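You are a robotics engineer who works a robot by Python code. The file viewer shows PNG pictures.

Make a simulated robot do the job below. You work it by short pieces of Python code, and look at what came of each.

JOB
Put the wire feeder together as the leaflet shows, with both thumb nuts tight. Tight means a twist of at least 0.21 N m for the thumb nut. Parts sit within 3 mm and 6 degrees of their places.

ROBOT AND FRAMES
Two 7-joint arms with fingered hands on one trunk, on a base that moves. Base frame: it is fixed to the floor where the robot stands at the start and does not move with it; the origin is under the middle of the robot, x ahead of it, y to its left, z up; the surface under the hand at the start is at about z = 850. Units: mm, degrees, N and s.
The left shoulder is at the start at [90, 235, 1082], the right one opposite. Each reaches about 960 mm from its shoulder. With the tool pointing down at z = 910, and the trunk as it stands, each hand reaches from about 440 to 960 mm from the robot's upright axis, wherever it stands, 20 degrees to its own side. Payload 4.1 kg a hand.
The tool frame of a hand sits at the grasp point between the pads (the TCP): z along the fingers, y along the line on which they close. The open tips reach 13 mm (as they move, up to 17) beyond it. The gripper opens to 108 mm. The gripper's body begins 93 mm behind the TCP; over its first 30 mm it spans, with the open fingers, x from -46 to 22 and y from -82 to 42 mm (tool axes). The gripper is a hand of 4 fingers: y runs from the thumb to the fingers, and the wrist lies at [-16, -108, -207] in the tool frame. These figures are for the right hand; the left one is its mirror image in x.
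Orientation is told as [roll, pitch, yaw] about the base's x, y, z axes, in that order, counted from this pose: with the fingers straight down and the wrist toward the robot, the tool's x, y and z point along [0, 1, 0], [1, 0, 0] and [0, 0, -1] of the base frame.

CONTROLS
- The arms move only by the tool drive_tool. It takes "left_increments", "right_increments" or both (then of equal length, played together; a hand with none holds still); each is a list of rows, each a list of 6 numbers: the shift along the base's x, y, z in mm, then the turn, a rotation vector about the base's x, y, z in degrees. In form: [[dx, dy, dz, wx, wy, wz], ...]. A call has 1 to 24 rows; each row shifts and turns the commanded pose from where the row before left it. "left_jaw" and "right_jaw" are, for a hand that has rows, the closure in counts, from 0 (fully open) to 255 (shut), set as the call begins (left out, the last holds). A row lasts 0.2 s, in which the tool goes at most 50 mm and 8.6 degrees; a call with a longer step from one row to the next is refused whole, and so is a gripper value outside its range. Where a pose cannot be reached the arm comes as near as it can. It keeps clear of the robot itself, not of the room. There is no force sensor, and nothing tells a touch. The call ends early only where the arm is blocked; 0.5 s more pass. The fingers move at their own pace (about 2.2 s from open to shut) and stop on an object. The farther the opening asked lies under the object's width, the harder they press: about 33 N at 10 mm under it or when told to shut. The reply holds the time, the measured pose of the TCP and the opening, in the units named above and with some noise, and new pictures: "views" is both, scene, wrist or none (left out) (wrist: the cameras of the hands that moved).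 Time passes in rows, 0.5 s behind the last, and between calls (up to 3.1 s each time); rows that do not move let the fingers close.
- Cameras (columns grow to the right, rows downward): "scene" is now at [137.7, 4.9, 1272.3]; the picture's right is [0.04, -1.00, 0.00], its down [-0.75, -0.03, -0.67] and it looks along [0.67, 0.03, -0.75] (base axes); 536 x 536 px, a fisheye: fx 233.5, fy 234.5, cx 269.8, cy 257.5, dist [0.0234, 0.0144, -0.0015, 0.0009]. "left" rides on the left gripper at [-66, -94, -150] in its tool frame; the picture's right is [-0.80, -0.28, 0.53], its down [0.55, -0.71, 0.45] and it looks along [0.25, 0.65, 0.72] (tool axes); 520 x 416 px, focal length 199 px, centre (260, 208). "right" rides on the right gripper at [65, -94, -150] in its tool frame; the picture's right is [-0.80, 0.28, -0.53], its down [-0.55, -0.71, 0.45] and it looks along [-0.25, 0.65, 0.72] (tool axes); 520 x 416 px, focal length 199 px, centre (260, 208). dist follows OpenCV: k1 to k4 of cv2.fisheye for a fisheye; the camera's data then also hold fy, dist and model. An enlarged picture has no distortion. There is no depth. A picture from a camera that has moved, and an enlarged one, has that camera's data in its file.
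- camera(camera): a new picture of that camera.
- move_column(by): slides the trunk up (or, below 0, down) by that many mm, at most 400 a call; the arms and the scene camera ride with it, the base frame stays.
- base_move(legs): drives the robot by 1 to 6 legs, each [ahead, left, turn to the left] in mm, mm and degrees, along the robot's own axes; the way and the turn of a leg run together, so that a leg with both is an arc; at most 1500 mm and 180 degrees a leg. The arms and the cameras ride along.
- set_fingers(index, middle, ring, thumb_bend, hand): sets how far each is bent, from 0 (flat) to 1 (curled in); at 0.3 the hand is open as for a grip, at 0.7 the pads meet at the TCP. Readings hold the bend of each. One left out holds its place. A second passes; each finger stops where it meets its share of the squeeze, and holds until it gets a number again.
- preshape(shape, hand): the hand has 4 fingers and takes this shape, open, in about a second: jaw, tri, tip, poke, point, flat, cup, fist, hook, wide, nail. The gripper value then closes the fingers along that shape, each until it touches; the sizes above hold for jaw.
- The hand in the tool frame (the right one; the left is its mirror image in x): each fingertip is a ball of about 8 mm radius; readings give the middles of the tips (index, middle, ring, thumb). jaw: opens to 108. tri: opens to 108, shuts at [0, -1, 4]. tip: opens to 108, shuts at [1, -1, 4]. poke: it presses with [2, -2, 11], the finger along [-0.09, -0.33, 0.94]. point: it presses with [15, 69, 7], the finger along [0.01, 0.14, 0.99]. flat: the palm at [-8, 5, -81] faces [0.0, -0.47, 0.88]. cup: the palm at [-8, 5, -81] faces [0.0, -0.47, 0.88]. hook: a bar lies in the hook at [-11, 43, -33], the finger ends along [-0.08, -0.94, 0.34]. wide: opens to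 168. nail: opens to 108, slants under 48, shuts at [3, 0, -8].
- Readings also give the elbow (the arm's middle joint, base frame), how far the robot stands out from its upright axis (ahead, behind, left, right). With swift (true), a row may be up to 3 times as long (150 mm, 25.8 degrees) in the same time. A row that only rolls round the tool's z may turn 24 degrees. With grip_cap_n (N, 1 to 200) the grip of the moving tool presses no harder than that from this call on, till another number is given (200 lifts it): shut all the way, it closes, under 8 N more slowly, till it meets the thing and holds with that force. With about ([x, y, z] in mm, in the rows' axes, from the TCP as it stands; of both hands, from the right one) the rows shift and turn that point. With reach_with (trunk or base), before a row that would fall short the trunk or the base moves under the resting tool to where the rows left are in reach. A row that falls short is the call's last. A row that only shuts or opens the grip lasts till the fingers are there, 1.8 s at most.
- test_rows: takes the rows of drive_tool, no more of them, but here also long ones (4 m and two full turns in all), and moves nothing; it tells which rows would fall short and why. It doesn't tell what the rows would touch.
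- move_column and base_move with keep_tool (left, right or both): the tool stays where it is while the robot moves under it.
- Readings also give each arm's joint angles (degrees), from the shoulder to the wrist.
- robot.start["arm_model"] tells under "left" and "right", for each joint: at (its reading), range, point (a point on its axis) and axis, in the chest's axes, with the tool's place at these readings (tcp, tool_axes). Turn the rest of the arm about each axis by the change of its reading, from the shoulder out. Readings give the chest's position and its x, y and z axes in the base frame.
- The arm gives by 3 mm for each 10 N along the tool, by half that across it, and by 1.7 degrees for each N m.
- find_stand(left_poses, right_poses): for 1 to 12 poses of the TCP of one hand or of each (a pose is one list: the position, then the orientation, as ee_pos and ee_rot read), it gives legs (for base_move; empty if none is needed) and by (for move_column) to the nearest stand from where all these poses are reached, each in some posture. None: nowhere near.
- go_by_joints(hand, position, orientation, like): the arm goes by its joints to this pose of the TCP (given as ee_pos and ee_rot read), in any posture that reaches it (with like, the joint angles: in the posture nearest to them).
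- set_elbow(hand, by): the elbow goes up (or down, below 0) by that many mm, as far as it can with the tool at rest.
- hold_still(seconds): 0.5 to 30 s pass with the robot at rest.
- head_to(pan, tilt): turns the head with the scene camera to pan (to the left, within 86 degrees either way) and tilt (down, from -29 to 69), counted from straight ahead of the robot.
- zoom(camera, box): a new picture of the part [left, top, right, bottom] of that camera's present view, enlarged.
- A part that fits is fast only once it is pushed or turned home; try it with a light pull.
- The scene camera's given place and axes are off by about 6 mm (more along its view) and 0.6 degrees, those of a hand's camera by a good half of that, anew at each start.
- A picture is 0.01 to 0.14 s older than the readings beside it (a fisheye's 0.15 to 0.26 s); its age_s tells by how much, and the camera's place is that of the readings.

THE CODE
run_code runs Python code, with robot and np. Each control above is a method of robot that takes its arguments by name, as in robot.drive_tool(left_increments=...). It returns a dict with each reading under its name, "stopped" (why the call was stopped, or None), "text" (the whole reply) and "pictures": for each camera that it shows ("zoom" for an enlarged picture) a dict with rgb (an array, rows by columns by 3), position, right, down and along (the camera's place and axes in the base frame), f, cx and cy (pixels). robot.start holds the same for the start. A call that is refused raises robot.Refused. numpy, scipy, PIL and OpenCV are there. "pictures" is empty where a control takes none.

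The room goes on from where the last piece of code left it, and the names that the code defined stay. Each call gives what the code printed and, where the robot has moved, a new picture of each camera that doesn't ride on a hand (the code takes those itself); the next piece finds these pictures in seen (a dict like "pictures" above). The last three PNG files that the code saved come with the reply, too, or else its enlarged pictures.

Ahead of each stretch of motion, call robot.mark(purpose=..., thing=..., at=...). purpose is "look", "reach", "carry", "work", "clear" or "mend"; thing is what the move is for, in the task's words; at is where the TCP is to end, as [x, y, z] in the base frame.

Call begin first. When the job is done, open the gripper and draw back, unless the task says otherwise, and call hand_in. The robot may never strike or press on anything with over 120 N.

Request:
begin()

```text
The code runs in /workdir/runs/start0.
time_s: 0.0
left_ee_pos: [559.5, 376.4, 1175.9]
left_ee_rot: [-0.2, 0.1, 0.0]
left_opening: 107.5
left_shape: jaw
left_bend: [0.3, 0.3, 0.3, 0.3]
left_fingertips: [[-9.3, 61.1, 4.3], [9.9, 61.7, 4.1], [28.2, 61.9, -0.1], [6.9, -61.2, 1.8]]
left_joint angles: [68.5, 78.4, -15.9, 115.9, 85.5, -107.4, 48.6]
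left_elbow: [280.8, 563.4, 1137.4]
right_ee_pos: [582.4, -80.3, 1200.8]
right_ee_rot: [-0.1, 0.1, 0.0]
right_opening: 107.8
right_shape: jaw
right_bend: [0.3, 0.3, 0.3, 0.3]
right_fingertips: [[8.7, 60.7, 4.2], [-10.3, 62.3, 3.4], [-28.5, 62.2, 0.1], [-6.2, -60.9, 2.0]]
right_joint angles: [106.6, 51.8, -51.3, 88.6, -100.1, 104.4, -122.6]
right_elbow: [400.9, -384.3, 1262.2]
trunk travel left (down, up): [-575.0, 365.0]
robot x, y, heading: [1.0, -0.4, -0.1]
stands out: [664.0, 289.0, 647.0, 465.0]
chest position: [4.7, 0.8, 1067.8]
chest axes: [[1.0, 0.0, -0.004], [0.0, 1.0, -0.0011], [0.004, 0.0011, 1.0]]
head pan, tilt: [2.4, 48.0]
at 0 s; pictures: scene
```

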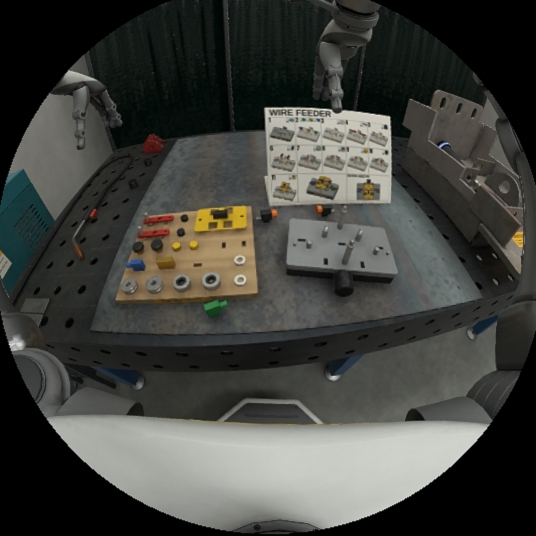

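```python
from PIL import Image
import cv2
def save(p,name):
    Image.fromarray(p['rgb']).save(name)
r=robot.zoom(camera='scene',box=[258,90,398,220]); z=r['pictures']['zoom']; save(z,'z1.png'); print(r['text']); print({k:(v if k!='rgb' else v.shape) for k,v in z.items()})
r=robot.zoom(camera='scene',box=[110,185,270,330]); zb=r['pictures']['zoom']; save(zb,'z2.png')
r=robot.zoom(camera='scene',box=[250,180,410,320]); zp=r['pictures']['zoom']; save(zp,'z3.png')
print(robot.start['text']); print(robot.start['arm_model'])
```

```text
2.89 times; it has an f, cx and cy of its own
{'position': array([ 137.7,    4.9, 1272.3]), 'right': array([ 4.260e-02, -9.991e-01,  9.000e-04]), 'down': array([-0.7451, -0.0324, -0.6661]), 'along': array([ 0.6655,  0.0277, -0.7458]), 'f': 675.0, 'cx': 40.3, 'cy': 644.6, 'age_s': 0.166, 'rgb': (536, 536, 3)}
time_s: 0.0
left_ee_pos: [559.5, 376.4, 1175.9]
left_ee_rot: [-0.2, 0.1, 0.0]
left_opening: 107.5
left_shape: jaw
left_bend: [0.3, 0.3, 0.3, 0.3]
left_fingertips: [[-9.3, 61.1, 4.3], [9.9, 61.7, 4.1], [28.2, 61.9, -0.1], [6.9, -61.2, 1.8]]
left_joint angles: [68.5, 78.4, -15.9, 115.9, 85.5, -107.4, 48.6]
left_elbow: [280.8, 563.4, 1137.4]
right_ee_pos: [582.4, -80.3, 1200.8]
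right_ee_rot: [-0.1, 0.1, 0.0]
right_opening: 107.8
right_shape: jaw
right_bend: [0.3, 0.3, 0.3, 0.3]
right_fingertips: [[8.7, 60.7, 4.2], [-10.3, 62.3, 3.4], [-28.5, 62.2, 0.1], [-6.2, -60.9, 2.0]]
right_joint angles: [106.6, 51.8, -51.3, 88.6, -100.1, 104.4, -122.6]
right_elbow: [400.9, -384.3, 1262.2]
trunk travel left (down, up): [-575.0, 365.0]
robot x, y, heading: [1.0, -0.4, -0.1]
stands out: [664.0, 289.0, 647.0, 465.0]
chest position: [4.7, 0.8, 1067.8]
chest axes: [[1.0, 0.0, -0.004], [0.0, 1.0, -0.0011], [0.004, 0.0011, 1.0]]
head pan, tilt: [2.4, 48.0]
{'left': {'at': [68.5, 78.44, -15.89, 115.91, 85.47, -107.36, 48.63], 'range': [[-66.0, 170.0], [-23.0, 147.0], [-147.0, 147.0], [2.0, 144.0], [-164.0, 164.0], [-115.0, 115.0], [-172.0, 172.0]], 'point': [[65.8, 164.5, 0.7], [85.9, 234.0, 14.1], [137.3, 336.2, 24.8], [275.2, 563.1, 73.0], [329.6, 507.6, 151.1], [440.3, 389.7, 319.9], [473.7, 389.7, 276.2]], 'axis': [[0.0012, -0.955, -0.2965], [0.363, -0.2759, 0.89], [-0.4471, -0.8896, -0.0934], [0.6869, -0.2746, -0.6729], [-0.32, 0.717, -0.6193], [-0.5962, -0.6604, -0.4565], [-0.6073, -0.001, 0.7945]], 'slides': [False, False, False, False, False, False, False], 'tcp': [549.9, 373.7, 113.7], 'tool_axes': [[0.0, 1.0, 0.0012], [1.0, 0.0, 0.0069], [0.0069, 0.0012, -1.0]]}, 'right': {'at': [106.59, 51.82, -51.26, 88.61, -100.1, 104.41, -122.58], 'range': [[-66.0, 170.0], [-23.0, 147.0], [-147.0, 147.0], [2.0, 144.0], [-164.0, 164.0], [-115.0, 115.0], [-172.0, 172.0]], 'point': [[65.8, -166.8, 0.4], [86.5, -232.2, 27.1], [176.9, -286.6, 72.5], [395.5, -387.5, 194.3], [447.9, -317.0, 260.8], [463.4, -98.8, 343.2], [496.8, -98.7, 299.5]], 'axis': [[-0.0012, -0.9557, 0.2945], [0.2892, -0.2822, -0.9147], [0.787, -0.474, 0.395], [-0.5666, -0.3018, 0.7667], [0.2632, 0.8155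, 0.5154], [-0.6694, 0.5391, -0.5112], [0.6073, 0.0009, -0.7944]], 'slides': [False, False, False, False, False, False, False], 'tcp': [573.0, -82.3, 137.0], 'tool_axes': [[0.0, 1.0, 0.0011], [1.0, 0.0, 0.0069], [0.0069, 0.0011, -1.0]]}}
at 0 s; pictures: z1.png, z2.png, z3.png
```

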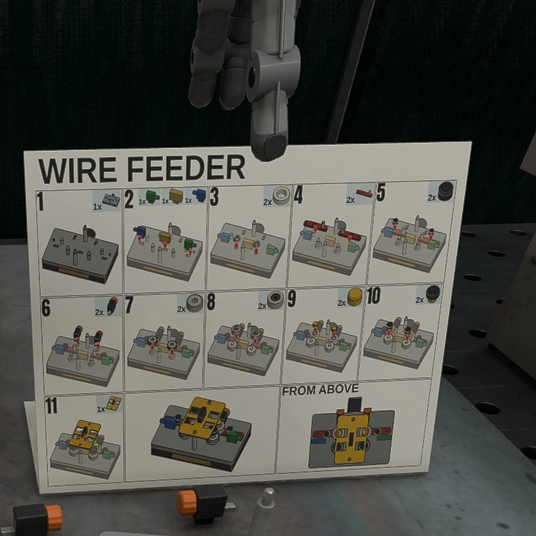

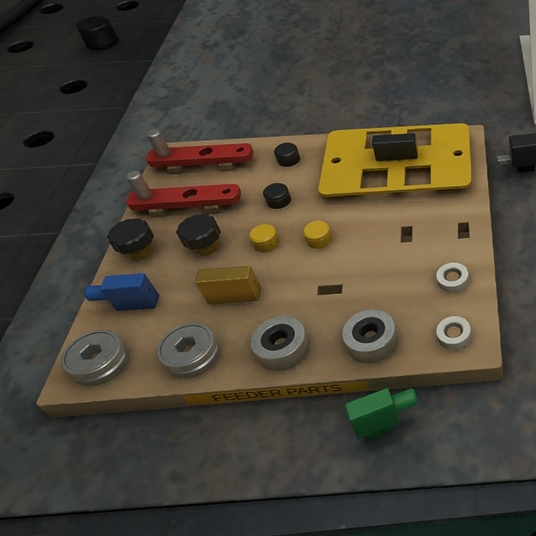

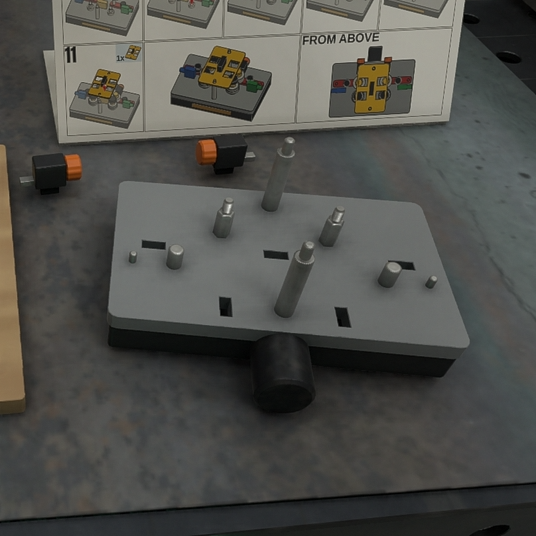

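```python
def zm(box,name,cam='scene',scale=1):
    r=robot.zoom(camera=cam,box=[float(b) for b in box]); z=r['pictures']['zoom']
    im=Image.fromarray(z['rgb'])
    if scale!=1: im=im.resize((int(im.width*scale),int(im.height*scale)),Image.LANCZOS)
    im.save(name); print(name,r['text'][:40],z['f'],z['cx'],z['cy'])
    return z
a=zm([266,116,322,172],'z1.png',scale=2)
a=zm([316,116,372,172],'z2.png',scale=2)
a=zm([345,118,401,174],'z3.png',scale=2)
```

```text
z1.png 7.37 times; it has an f, cx and cy of it 1720.2 63.3 1190.5
z2.png 6.67 times; it has an f, cx and cy of it 1558.2 -307.0 1136.4
z3.png 6.25 times; it has an f, cx and cy of it 1459.2 -502.5 1095.8
at 0 s; pictures: z1.png, z2.png, z3.png
```

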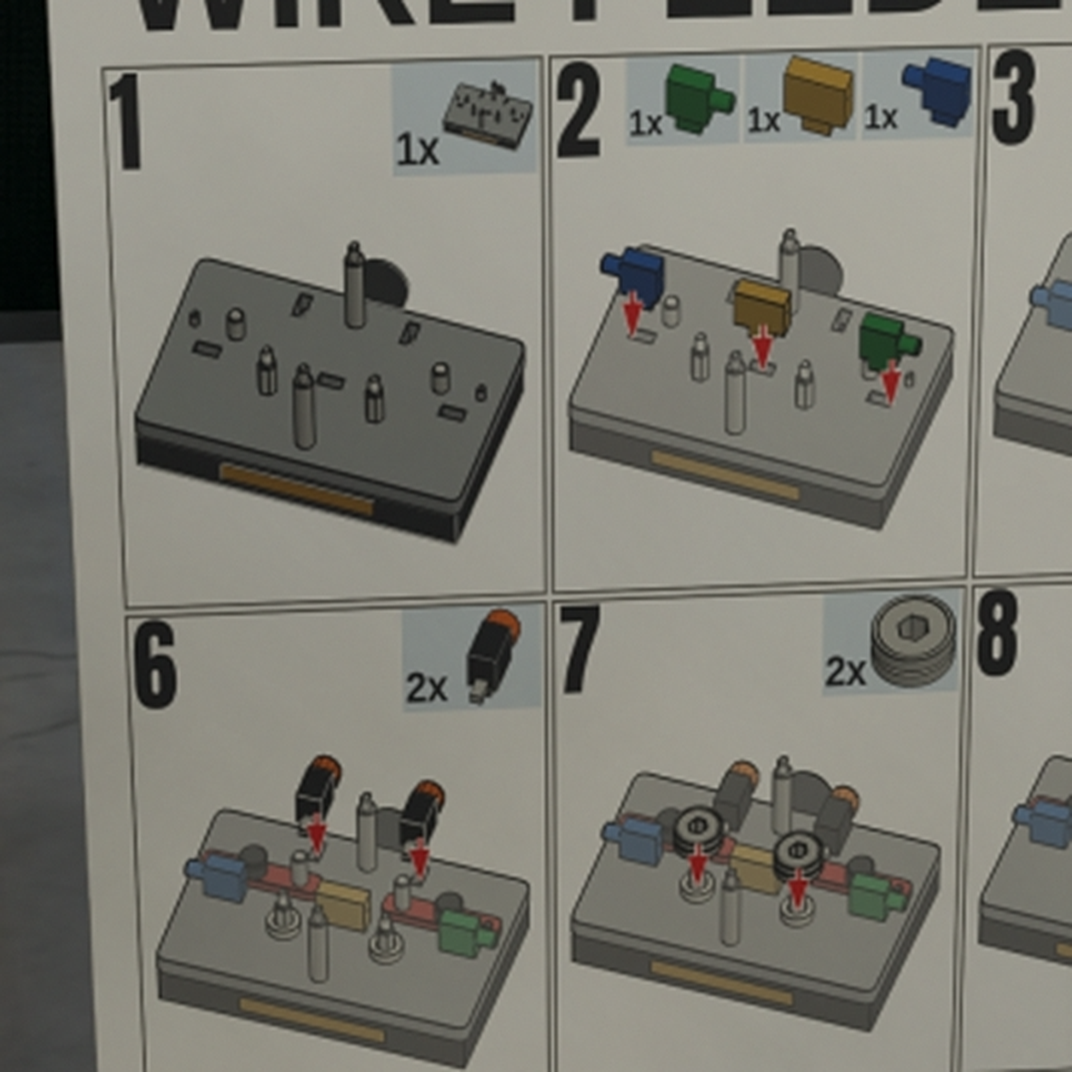

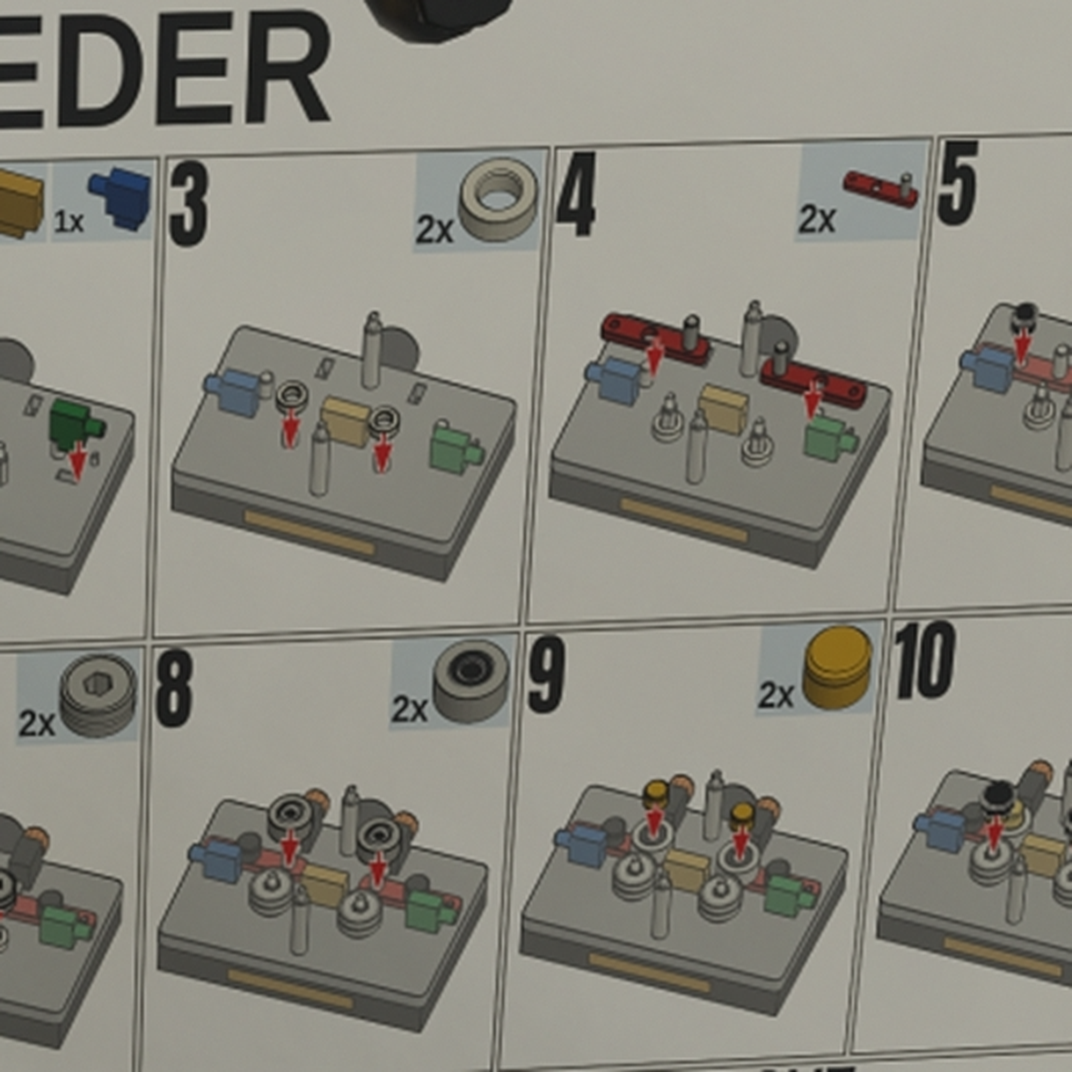

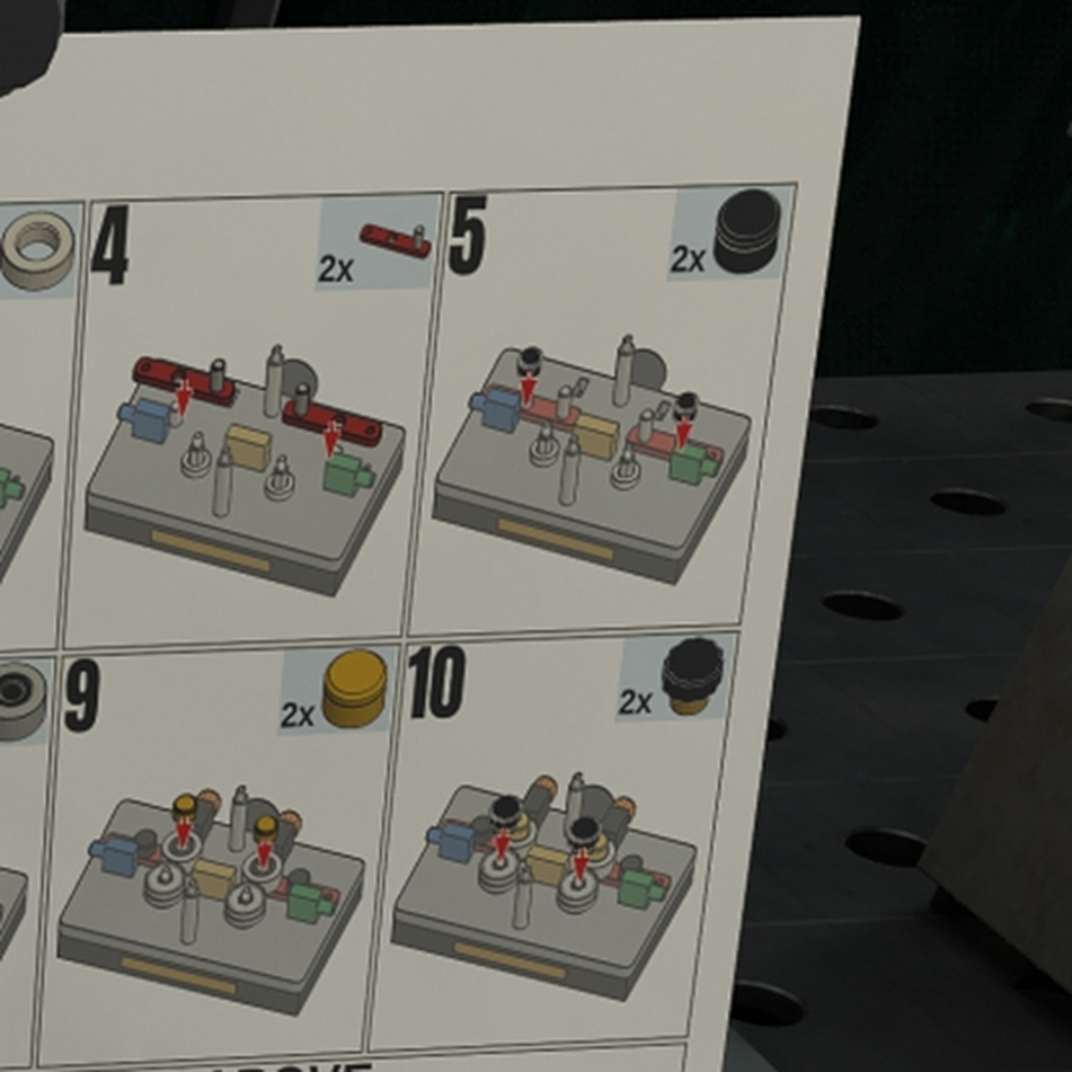

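```python
a=zm([268,172,306,210],'z1.png',scale=2)
a=zm([302,170,346,210],'z2.png',scale=2)
a=zm([346,170,392,210],'z3.png',scale=2)
```

```text
z1.png 8.56 times; it has an f, cx and cy of it 1999.5 112.9 856.4
z2.png 8.56 times; it has an f, cx and cy of it 1999.5 -226.2 878.1
z3.png 8.56 times; it has an f, cx and cy of it 1999.5 -674.1 907.8
at 0 s; pictures: z1.png, z2.png, z3.png
```

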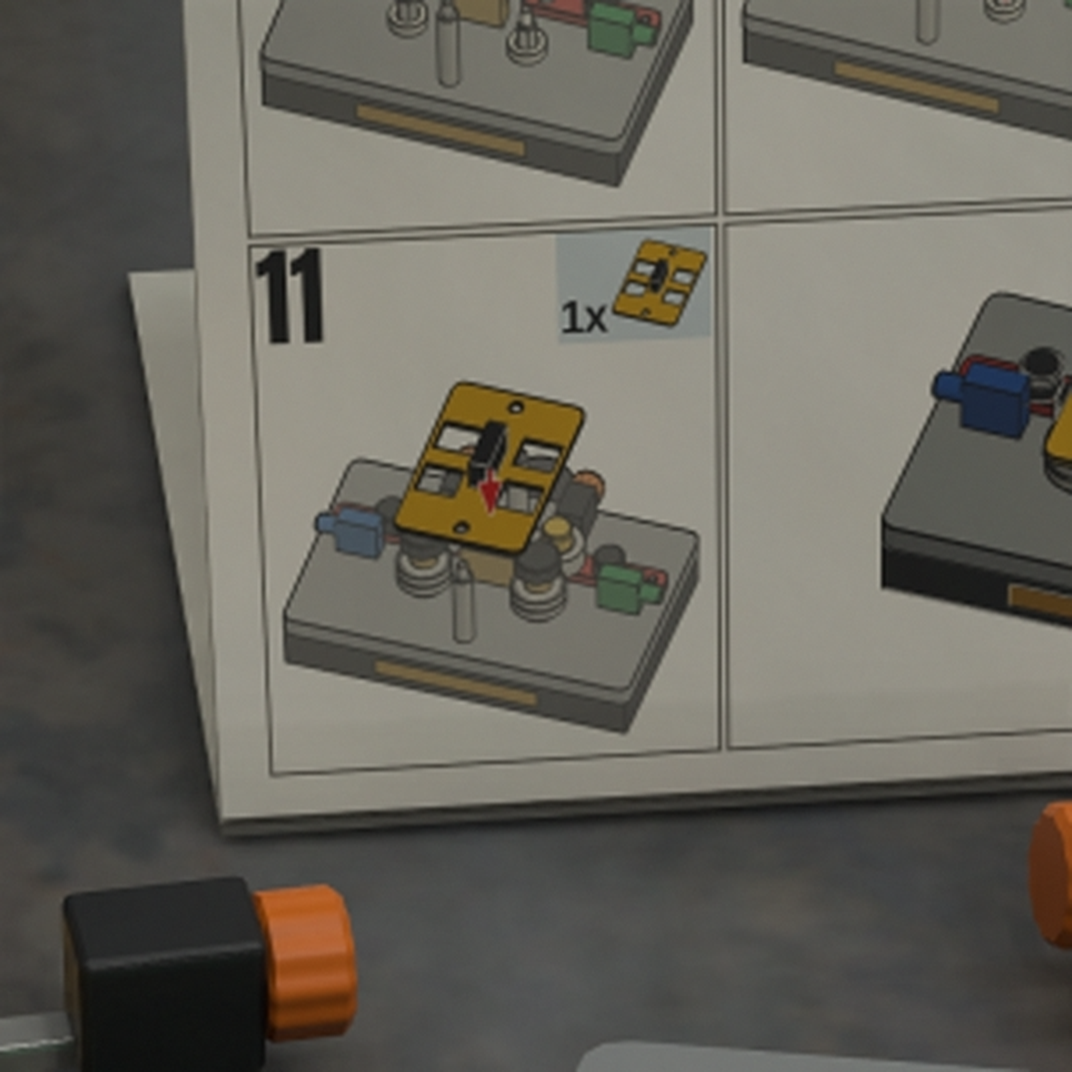

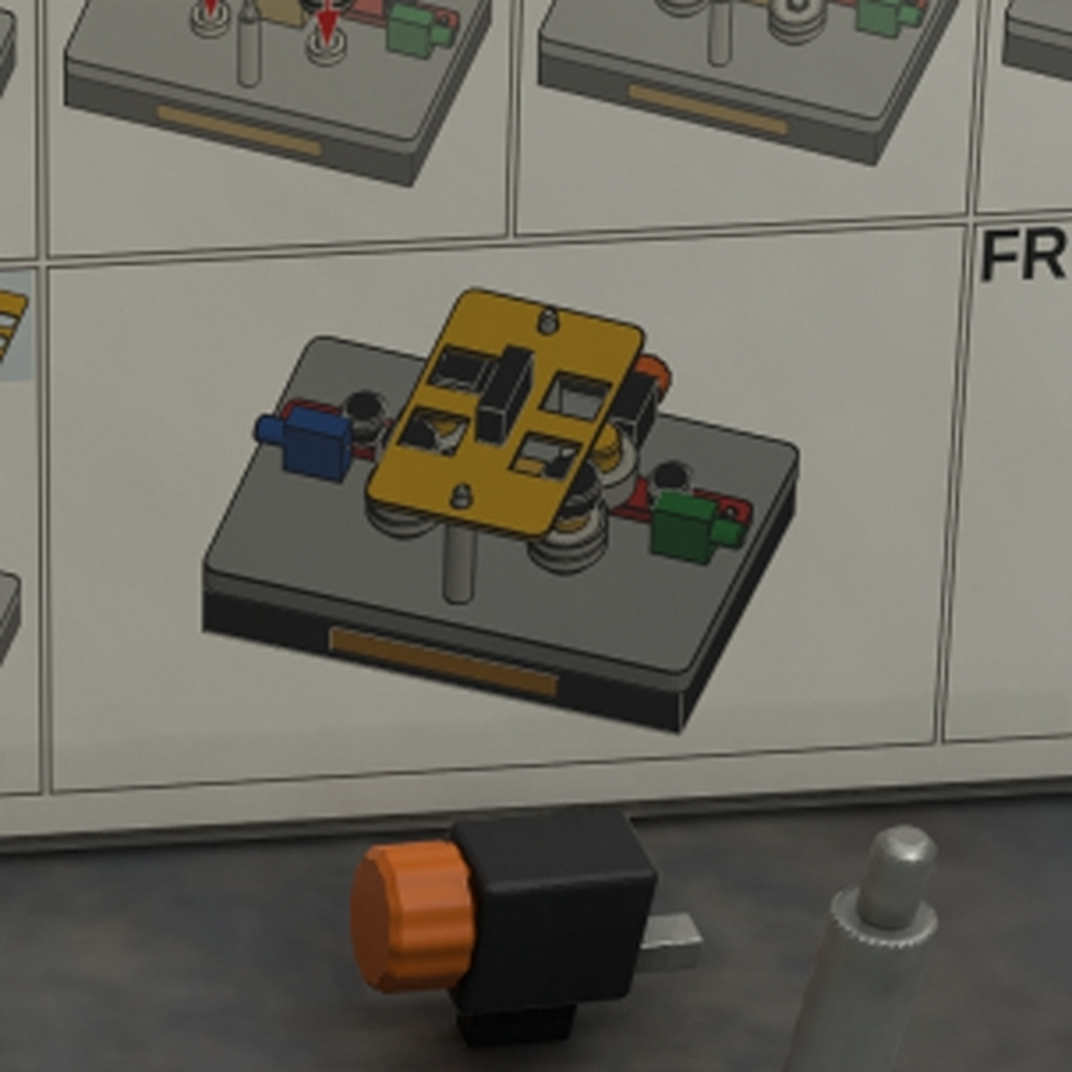

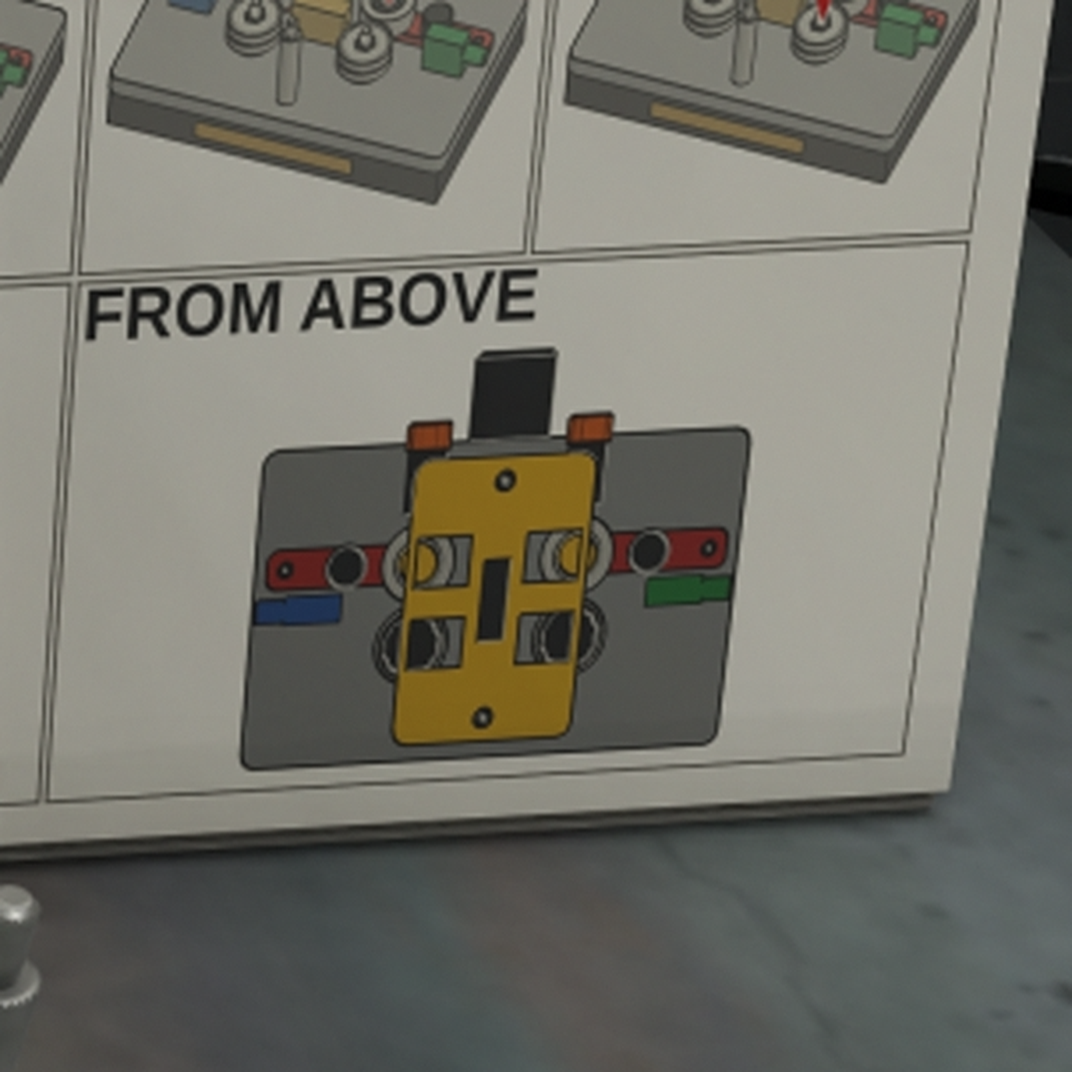

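```python
L0=robot.camera(camera='left'); R0=robot.camera(camera='right')
print(L0['text']); 
pl=L0['pictures']['left']; pr=R0['pictures']['right']
for p in (pl,pr): print({k:(v if k!='rgb' else v.shape) for k,v in p.items()})
Image.fromarray(pl['rgb']).resize((1040,832),Image.LANCZOS).save('z1.png')
Image.fromarray(pr['rgb']).resize((1040,832),Image.LANCZOS).save('z2.png')
print(robot.start.keys())
print({k:(v if k!='rgb' else v.shape) for k,v in robot.start['pictures']['scene'].items()})
```

```text
taken
{'position': array([ 465.7,  312.1, 1326.9]), 'right': array([-0.2845, -0.7989, -0.5299]), 'down': array([-0.7064,  0.5484, -0.4475]), 'along': array([ 0.6482,  0.247 , -0.7204]), 'f': 198.8, 'cx': 260.0, 'cy': 208.0, 'age_s': 0.039, 'rgb': (416, 520, 3)}
{'position': array([ 489.1,  -14.4, 1350.5]), 'right': array([ 0.2824, -0.7976,  0.5329]), 'down': array([-0.7066, -0.5487, -0.4468]), 'along': array([ 0.6488, -0.2505, -0.7185]), 'f': 198.8, 'cx': 260.0, 'cy': 208.0, 'age_s': 0.027, 'rgb': (416, 520, 3)}
dict_keys(['stopped', 'text', 'time_s', 'left_ee_pos', 'left_ee_rot', 'left_opening', 'left_shape', 'left_bend', 'left_fingertips', 'left_joint angles', 'left_elbow', 'right_ee_pos', 'right_ee_rot', 'right_opening', 'right_shape', 'right_bend', 'right_fingertips', 'right_joint angles', 'right_elbow', 'trunk travel left (down, up)', 'robot x, y, heading', 'stands out', 'chest position', 'chest axes', 'head pan, tilt', 'pictures', 'arm_model'])
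{'position': array([ 137.7,    4.9, 1272.3]), 'right': array([ 4.260e-02, -9.991e-01,  9.000e-04]), 'down': array([-0.7451, -0.0324, -0.6661]), 'along': array([ 0.6655,  0.0277, -0.7458]), 'f': 233.5, 'cx': 269.8, 'cy': 257.5, 'fy': 234.5, 'dist': array([ 0.0234,  0.0144, -0.0015,  0.0009]), 'model': 'fisheye', 'age_s': 0.166, 'rgb': (536, 536, 3)}
at 0 s; pictures: z1.png, z2.png
```

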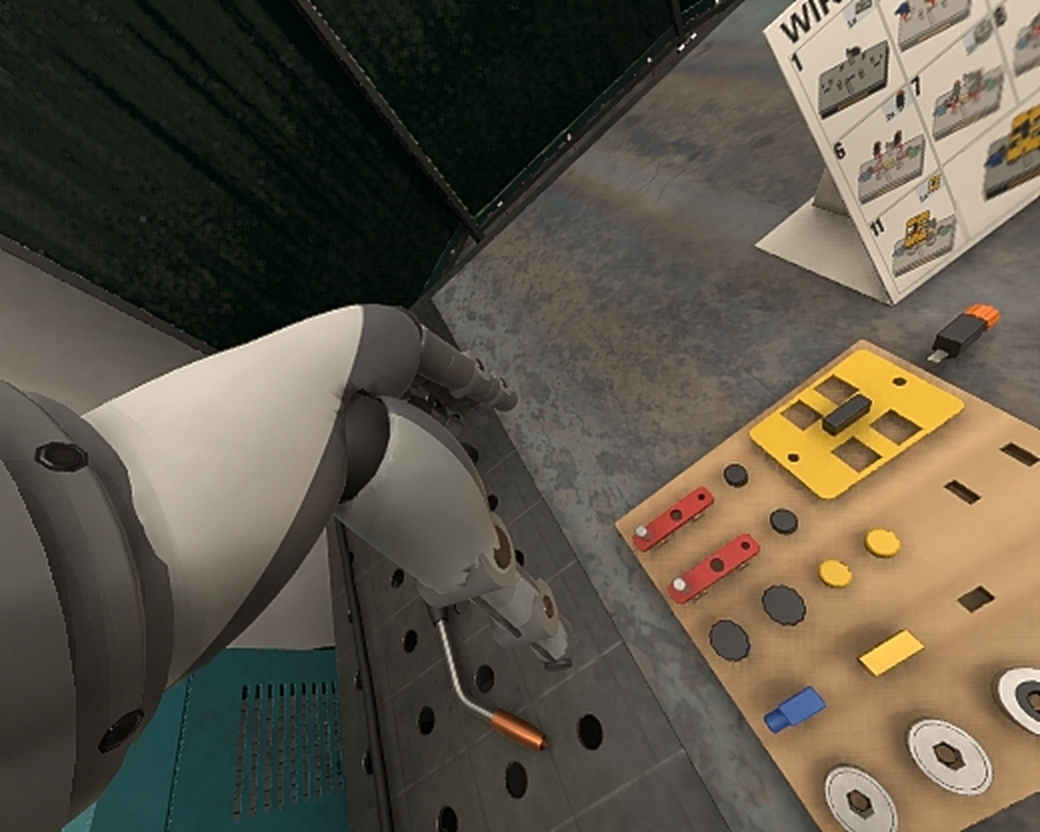

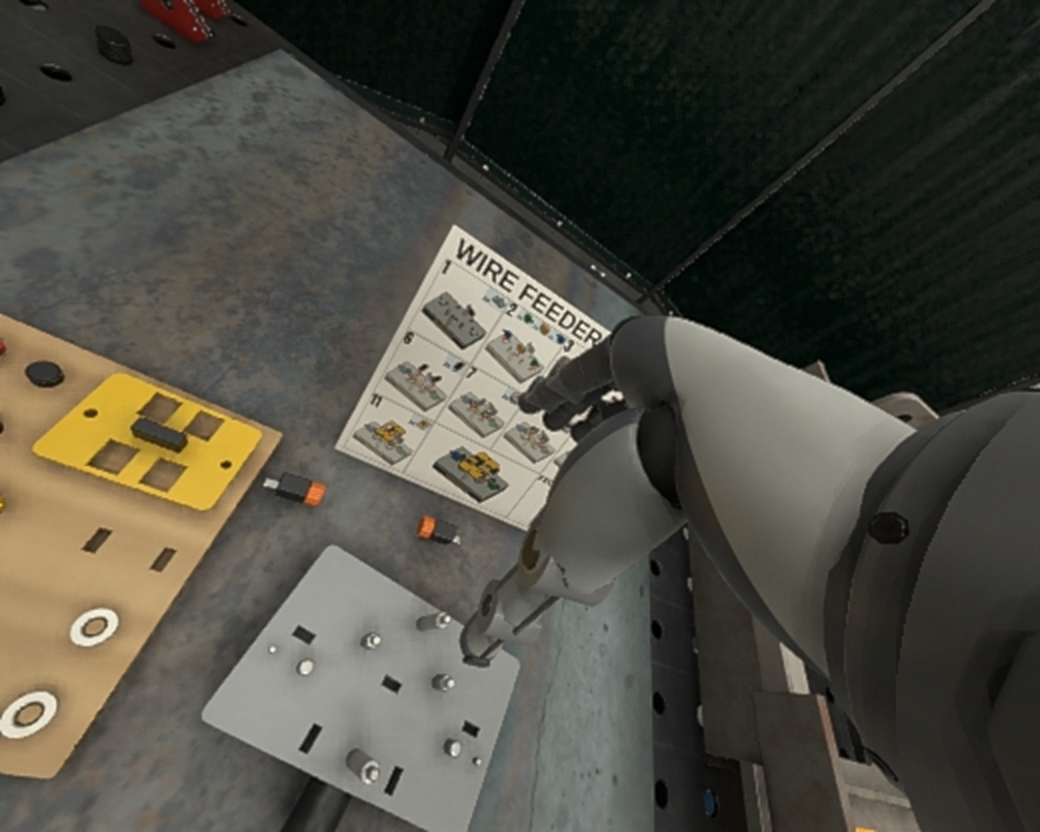

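```python
import pickle, os
from scipy.spatial.transform import Rotation as Rot
P={}
def zm(box,name,cam='scene',scale=1,key=None):
    r=robot.zoom(camera=cam,box=[float(b) for b in box]); z=r['pictures']['zoom']; z['cam']=cam
    im=Image.fromarray(z['rgb'])
    if scale!=1: im=im.resize((int(im.width*scale),int(im.height*scale)),Image.LANCZOS)
    if name: im.save(name)
    print(key,name,r['text'][:10],z['f'],z['cx'],z['cy'],z['rgb'].shape)
    if key: P[key]=z
    return z
zm([280,205,345,280],'z1.png',scale=2,key='s_b1')
zm([335,205,402,280],'z2.png',scale=2,key='s_b2')
zm([95,265,275,416],'z3.png',cam='right',scale=2,key='r_b');
```

```text
s_b1 z1.png 6.86 times 1602.8 -38.0 376.8 (536, 536, 3)
s_b2 z2.png 6.38 times 1489.3 -421.9 377.0 (536, 536, 3)
r_b z3.png 2.76 times 547.7 466.6 -157.0 (416, 520, 3)
at 0 s; pictures: z1.png, z2.png, z3.png
```

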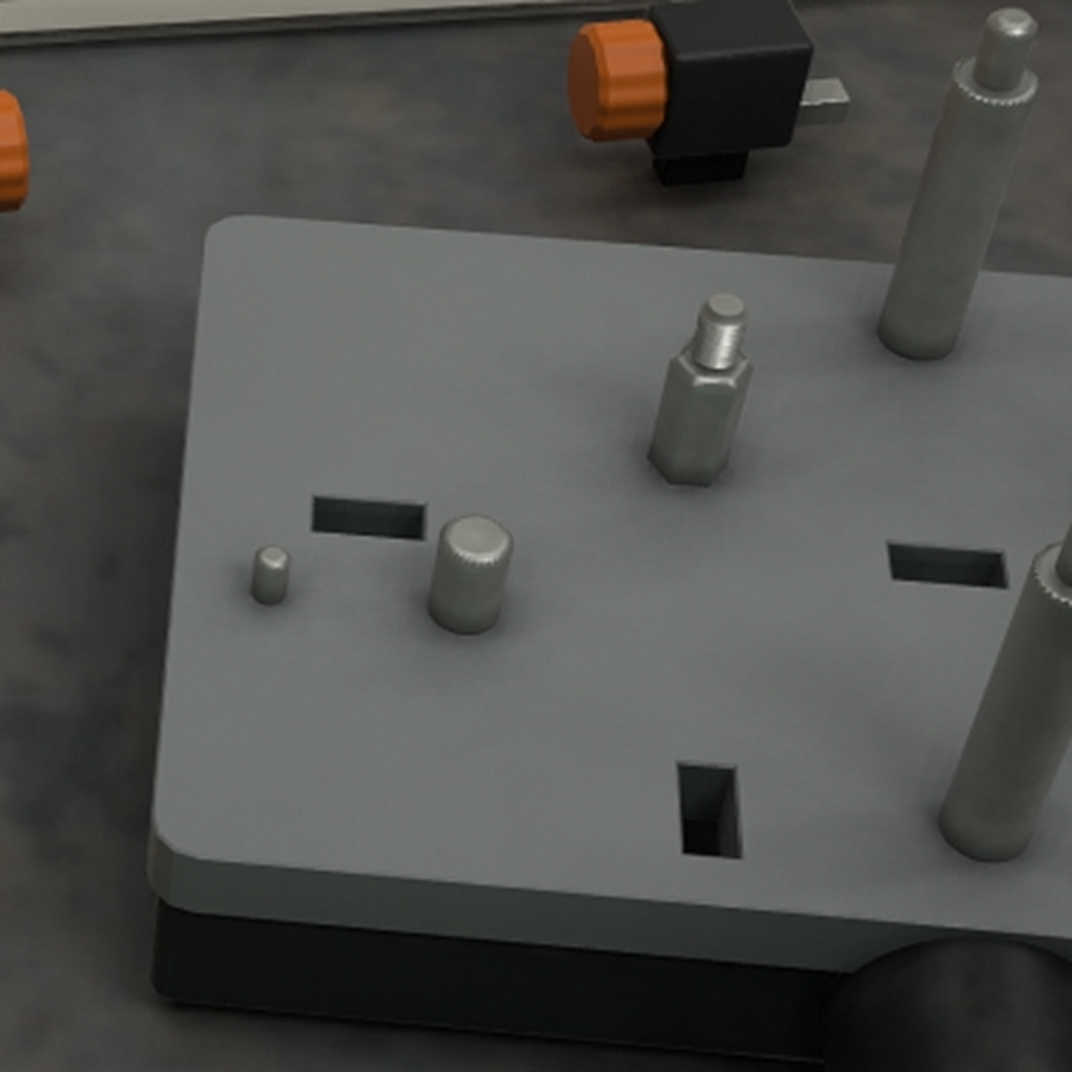

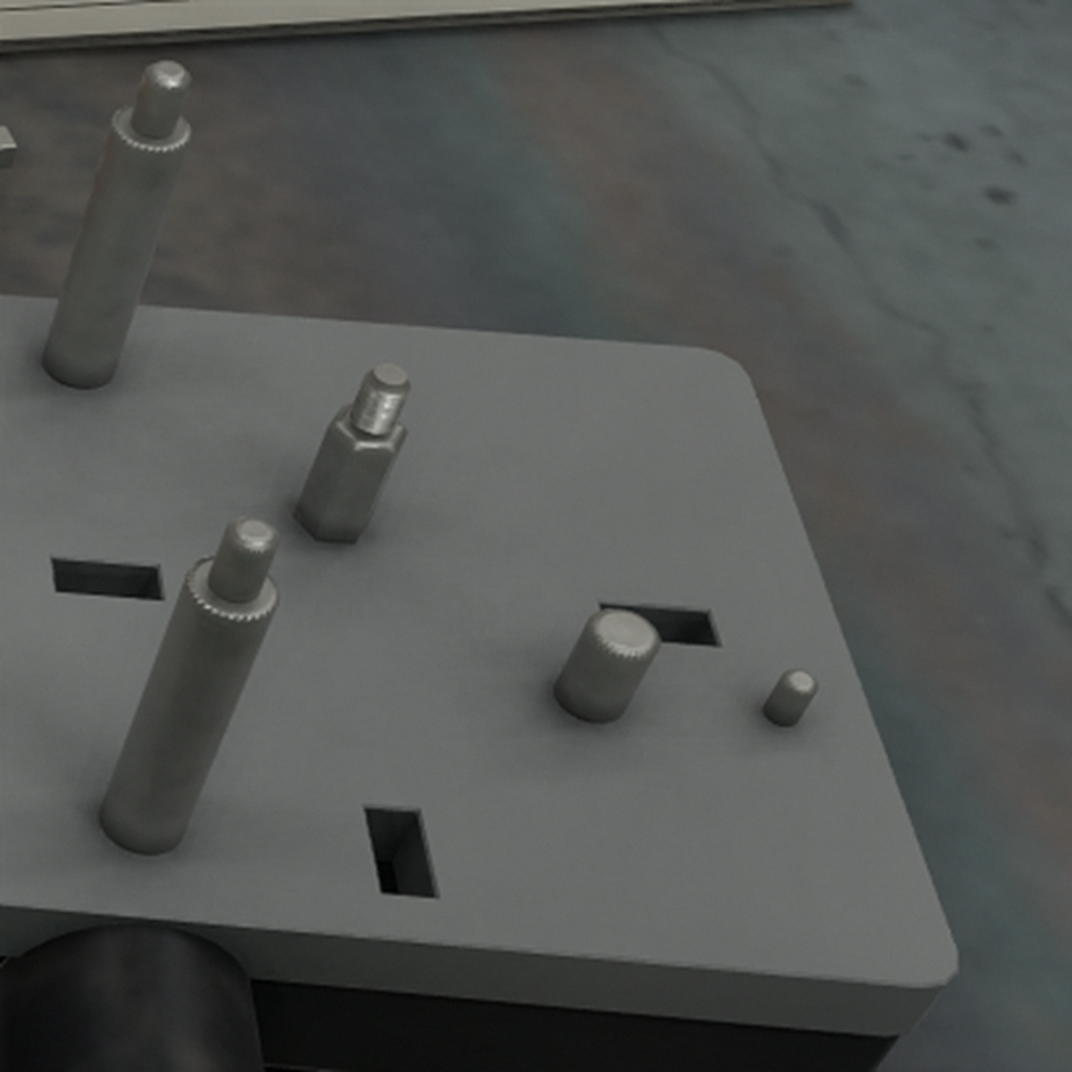

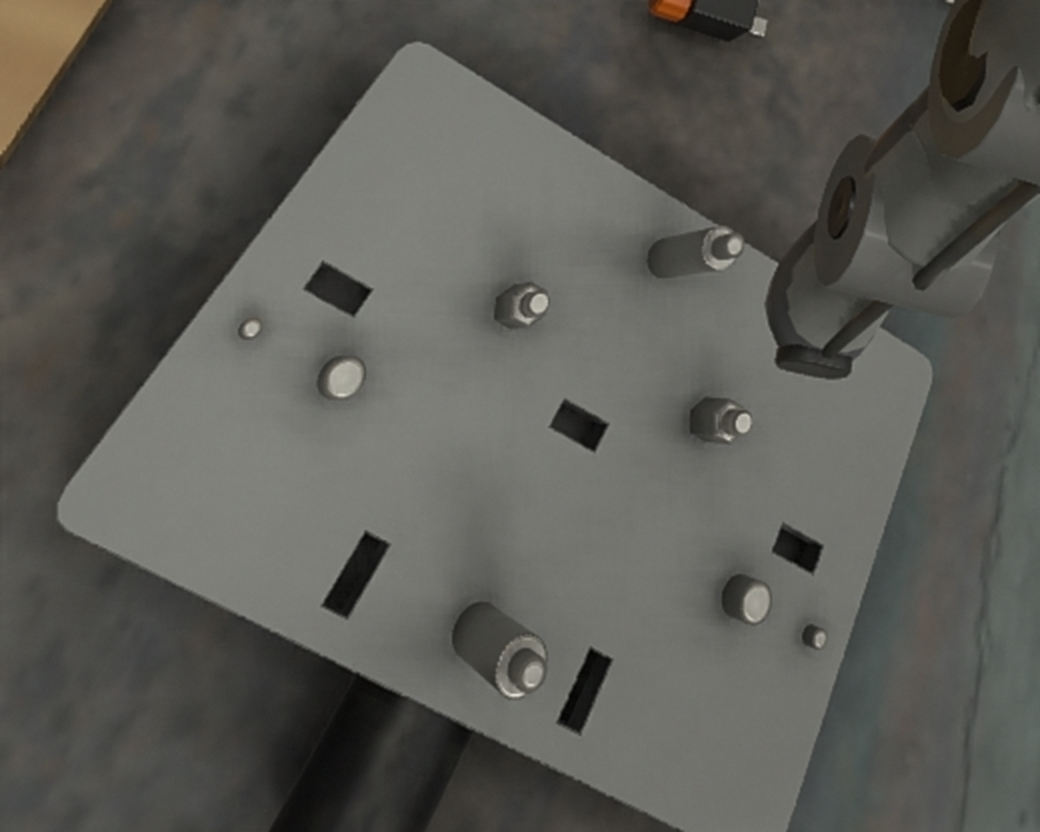

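```python
zm([112,205,195,305],'z1.png',scale=2,key='s_p1')
zm([175,200,262,270],'z2.png',scale=2,key='s_p2')
zm([175,245,262,322],'z3.png',scale=2,key='s_p3');
```

```text
s_p1 z1.png 4.54 times 1060.7 868.6 281.9 (536, 536, 3)
s_p2 z2.png 5.70 times 1330.4 580.3 405.9 (536, 536, 3)
s_p3 z3.png 5.66 times 1321.7 580.0 108.6 (536, 536, 3)
at 0 s; pictures: z1.png, z2.png, z3.png
```

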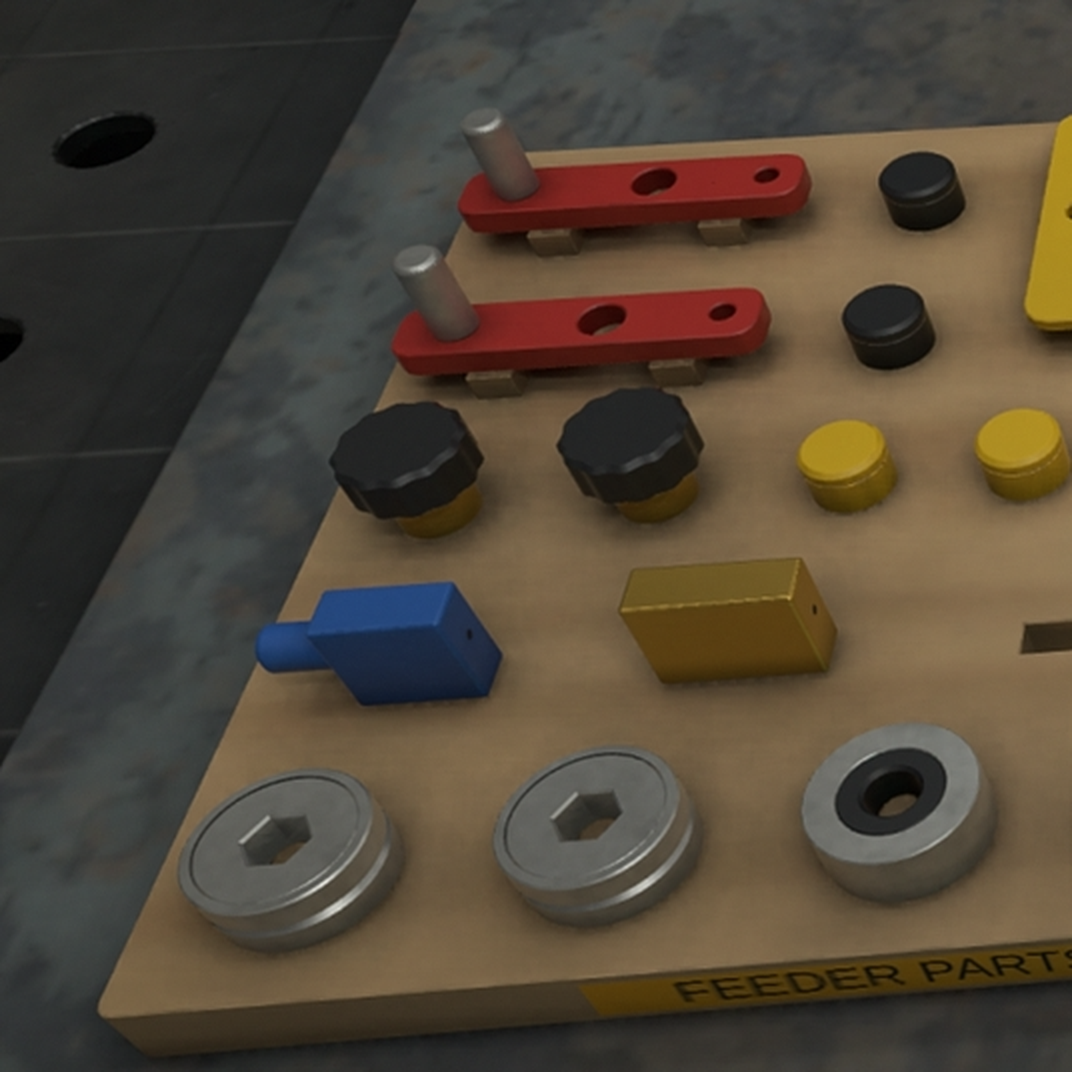

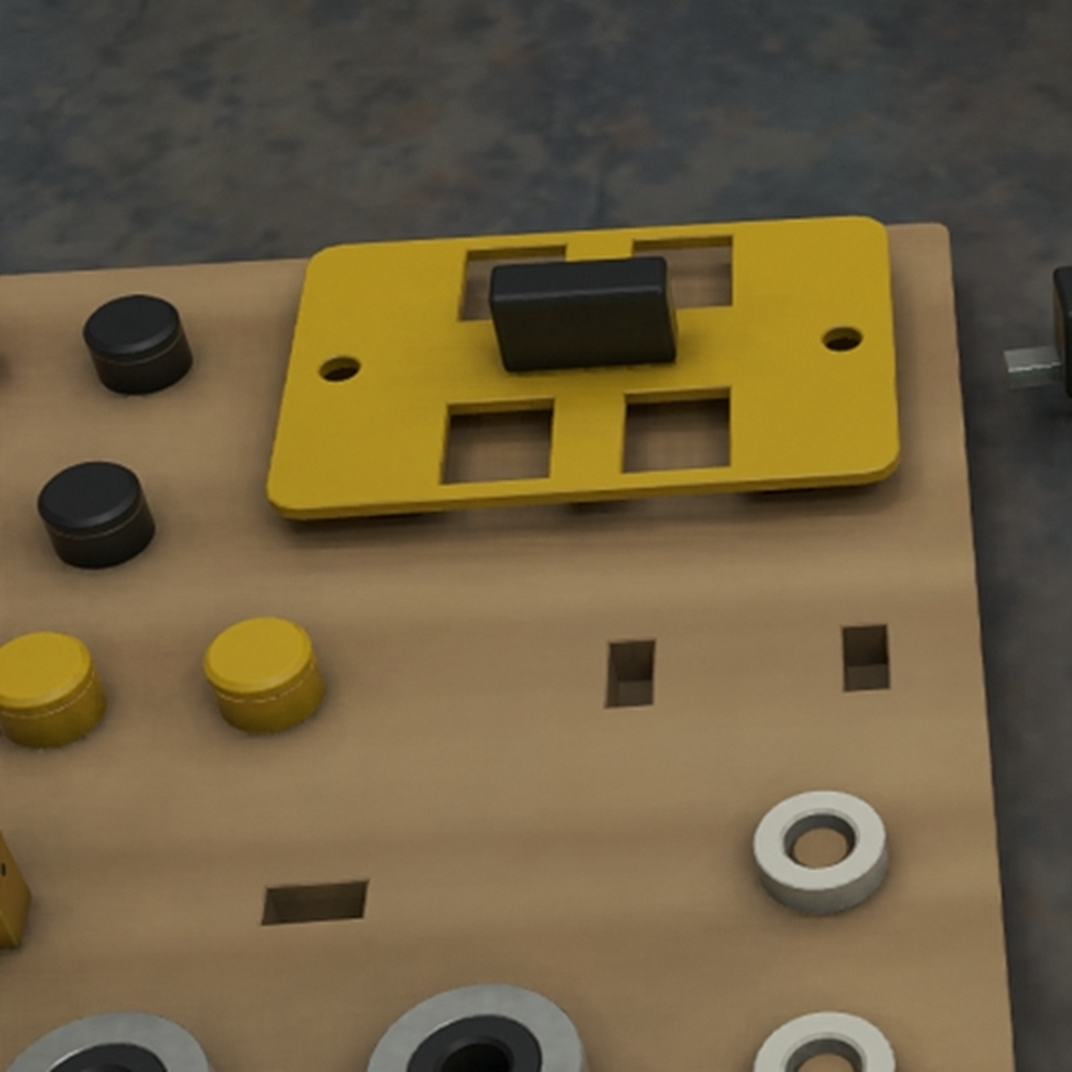

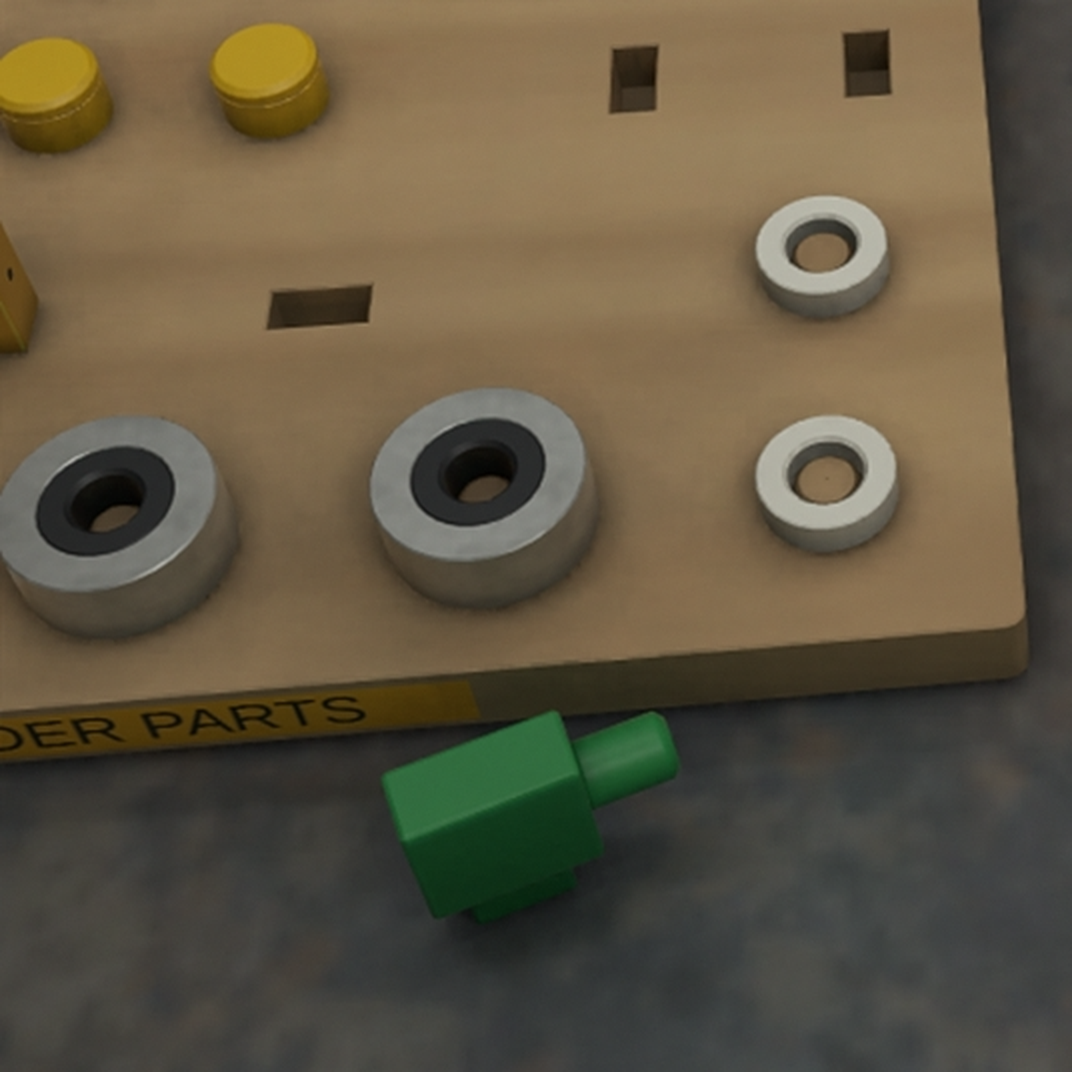

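```python
zm([300,215,460,343],'z1.png',cam='left',scale=2,key='l_p1')
zm([370,300,520,416],'z2.png',cam='left',scale=2,key='l_p2')
zm([360,140,520,270],'z3.png',cam='left',scale=2,key='l_p3');
```

```text
l_p1 z1.png 3.25 times 646.1 -130.0 -22.8 (416, 520, 3)
l_p2 z2.png 3.47 times 689.2 -381.3 -305.1 (416, 520, 3)
l_p3 z3.png 3.20 times 636.2 -312.0 217.6 (416, 520, 3)
at 0 s; pictures: z1.png, z2.png, z3.png
```

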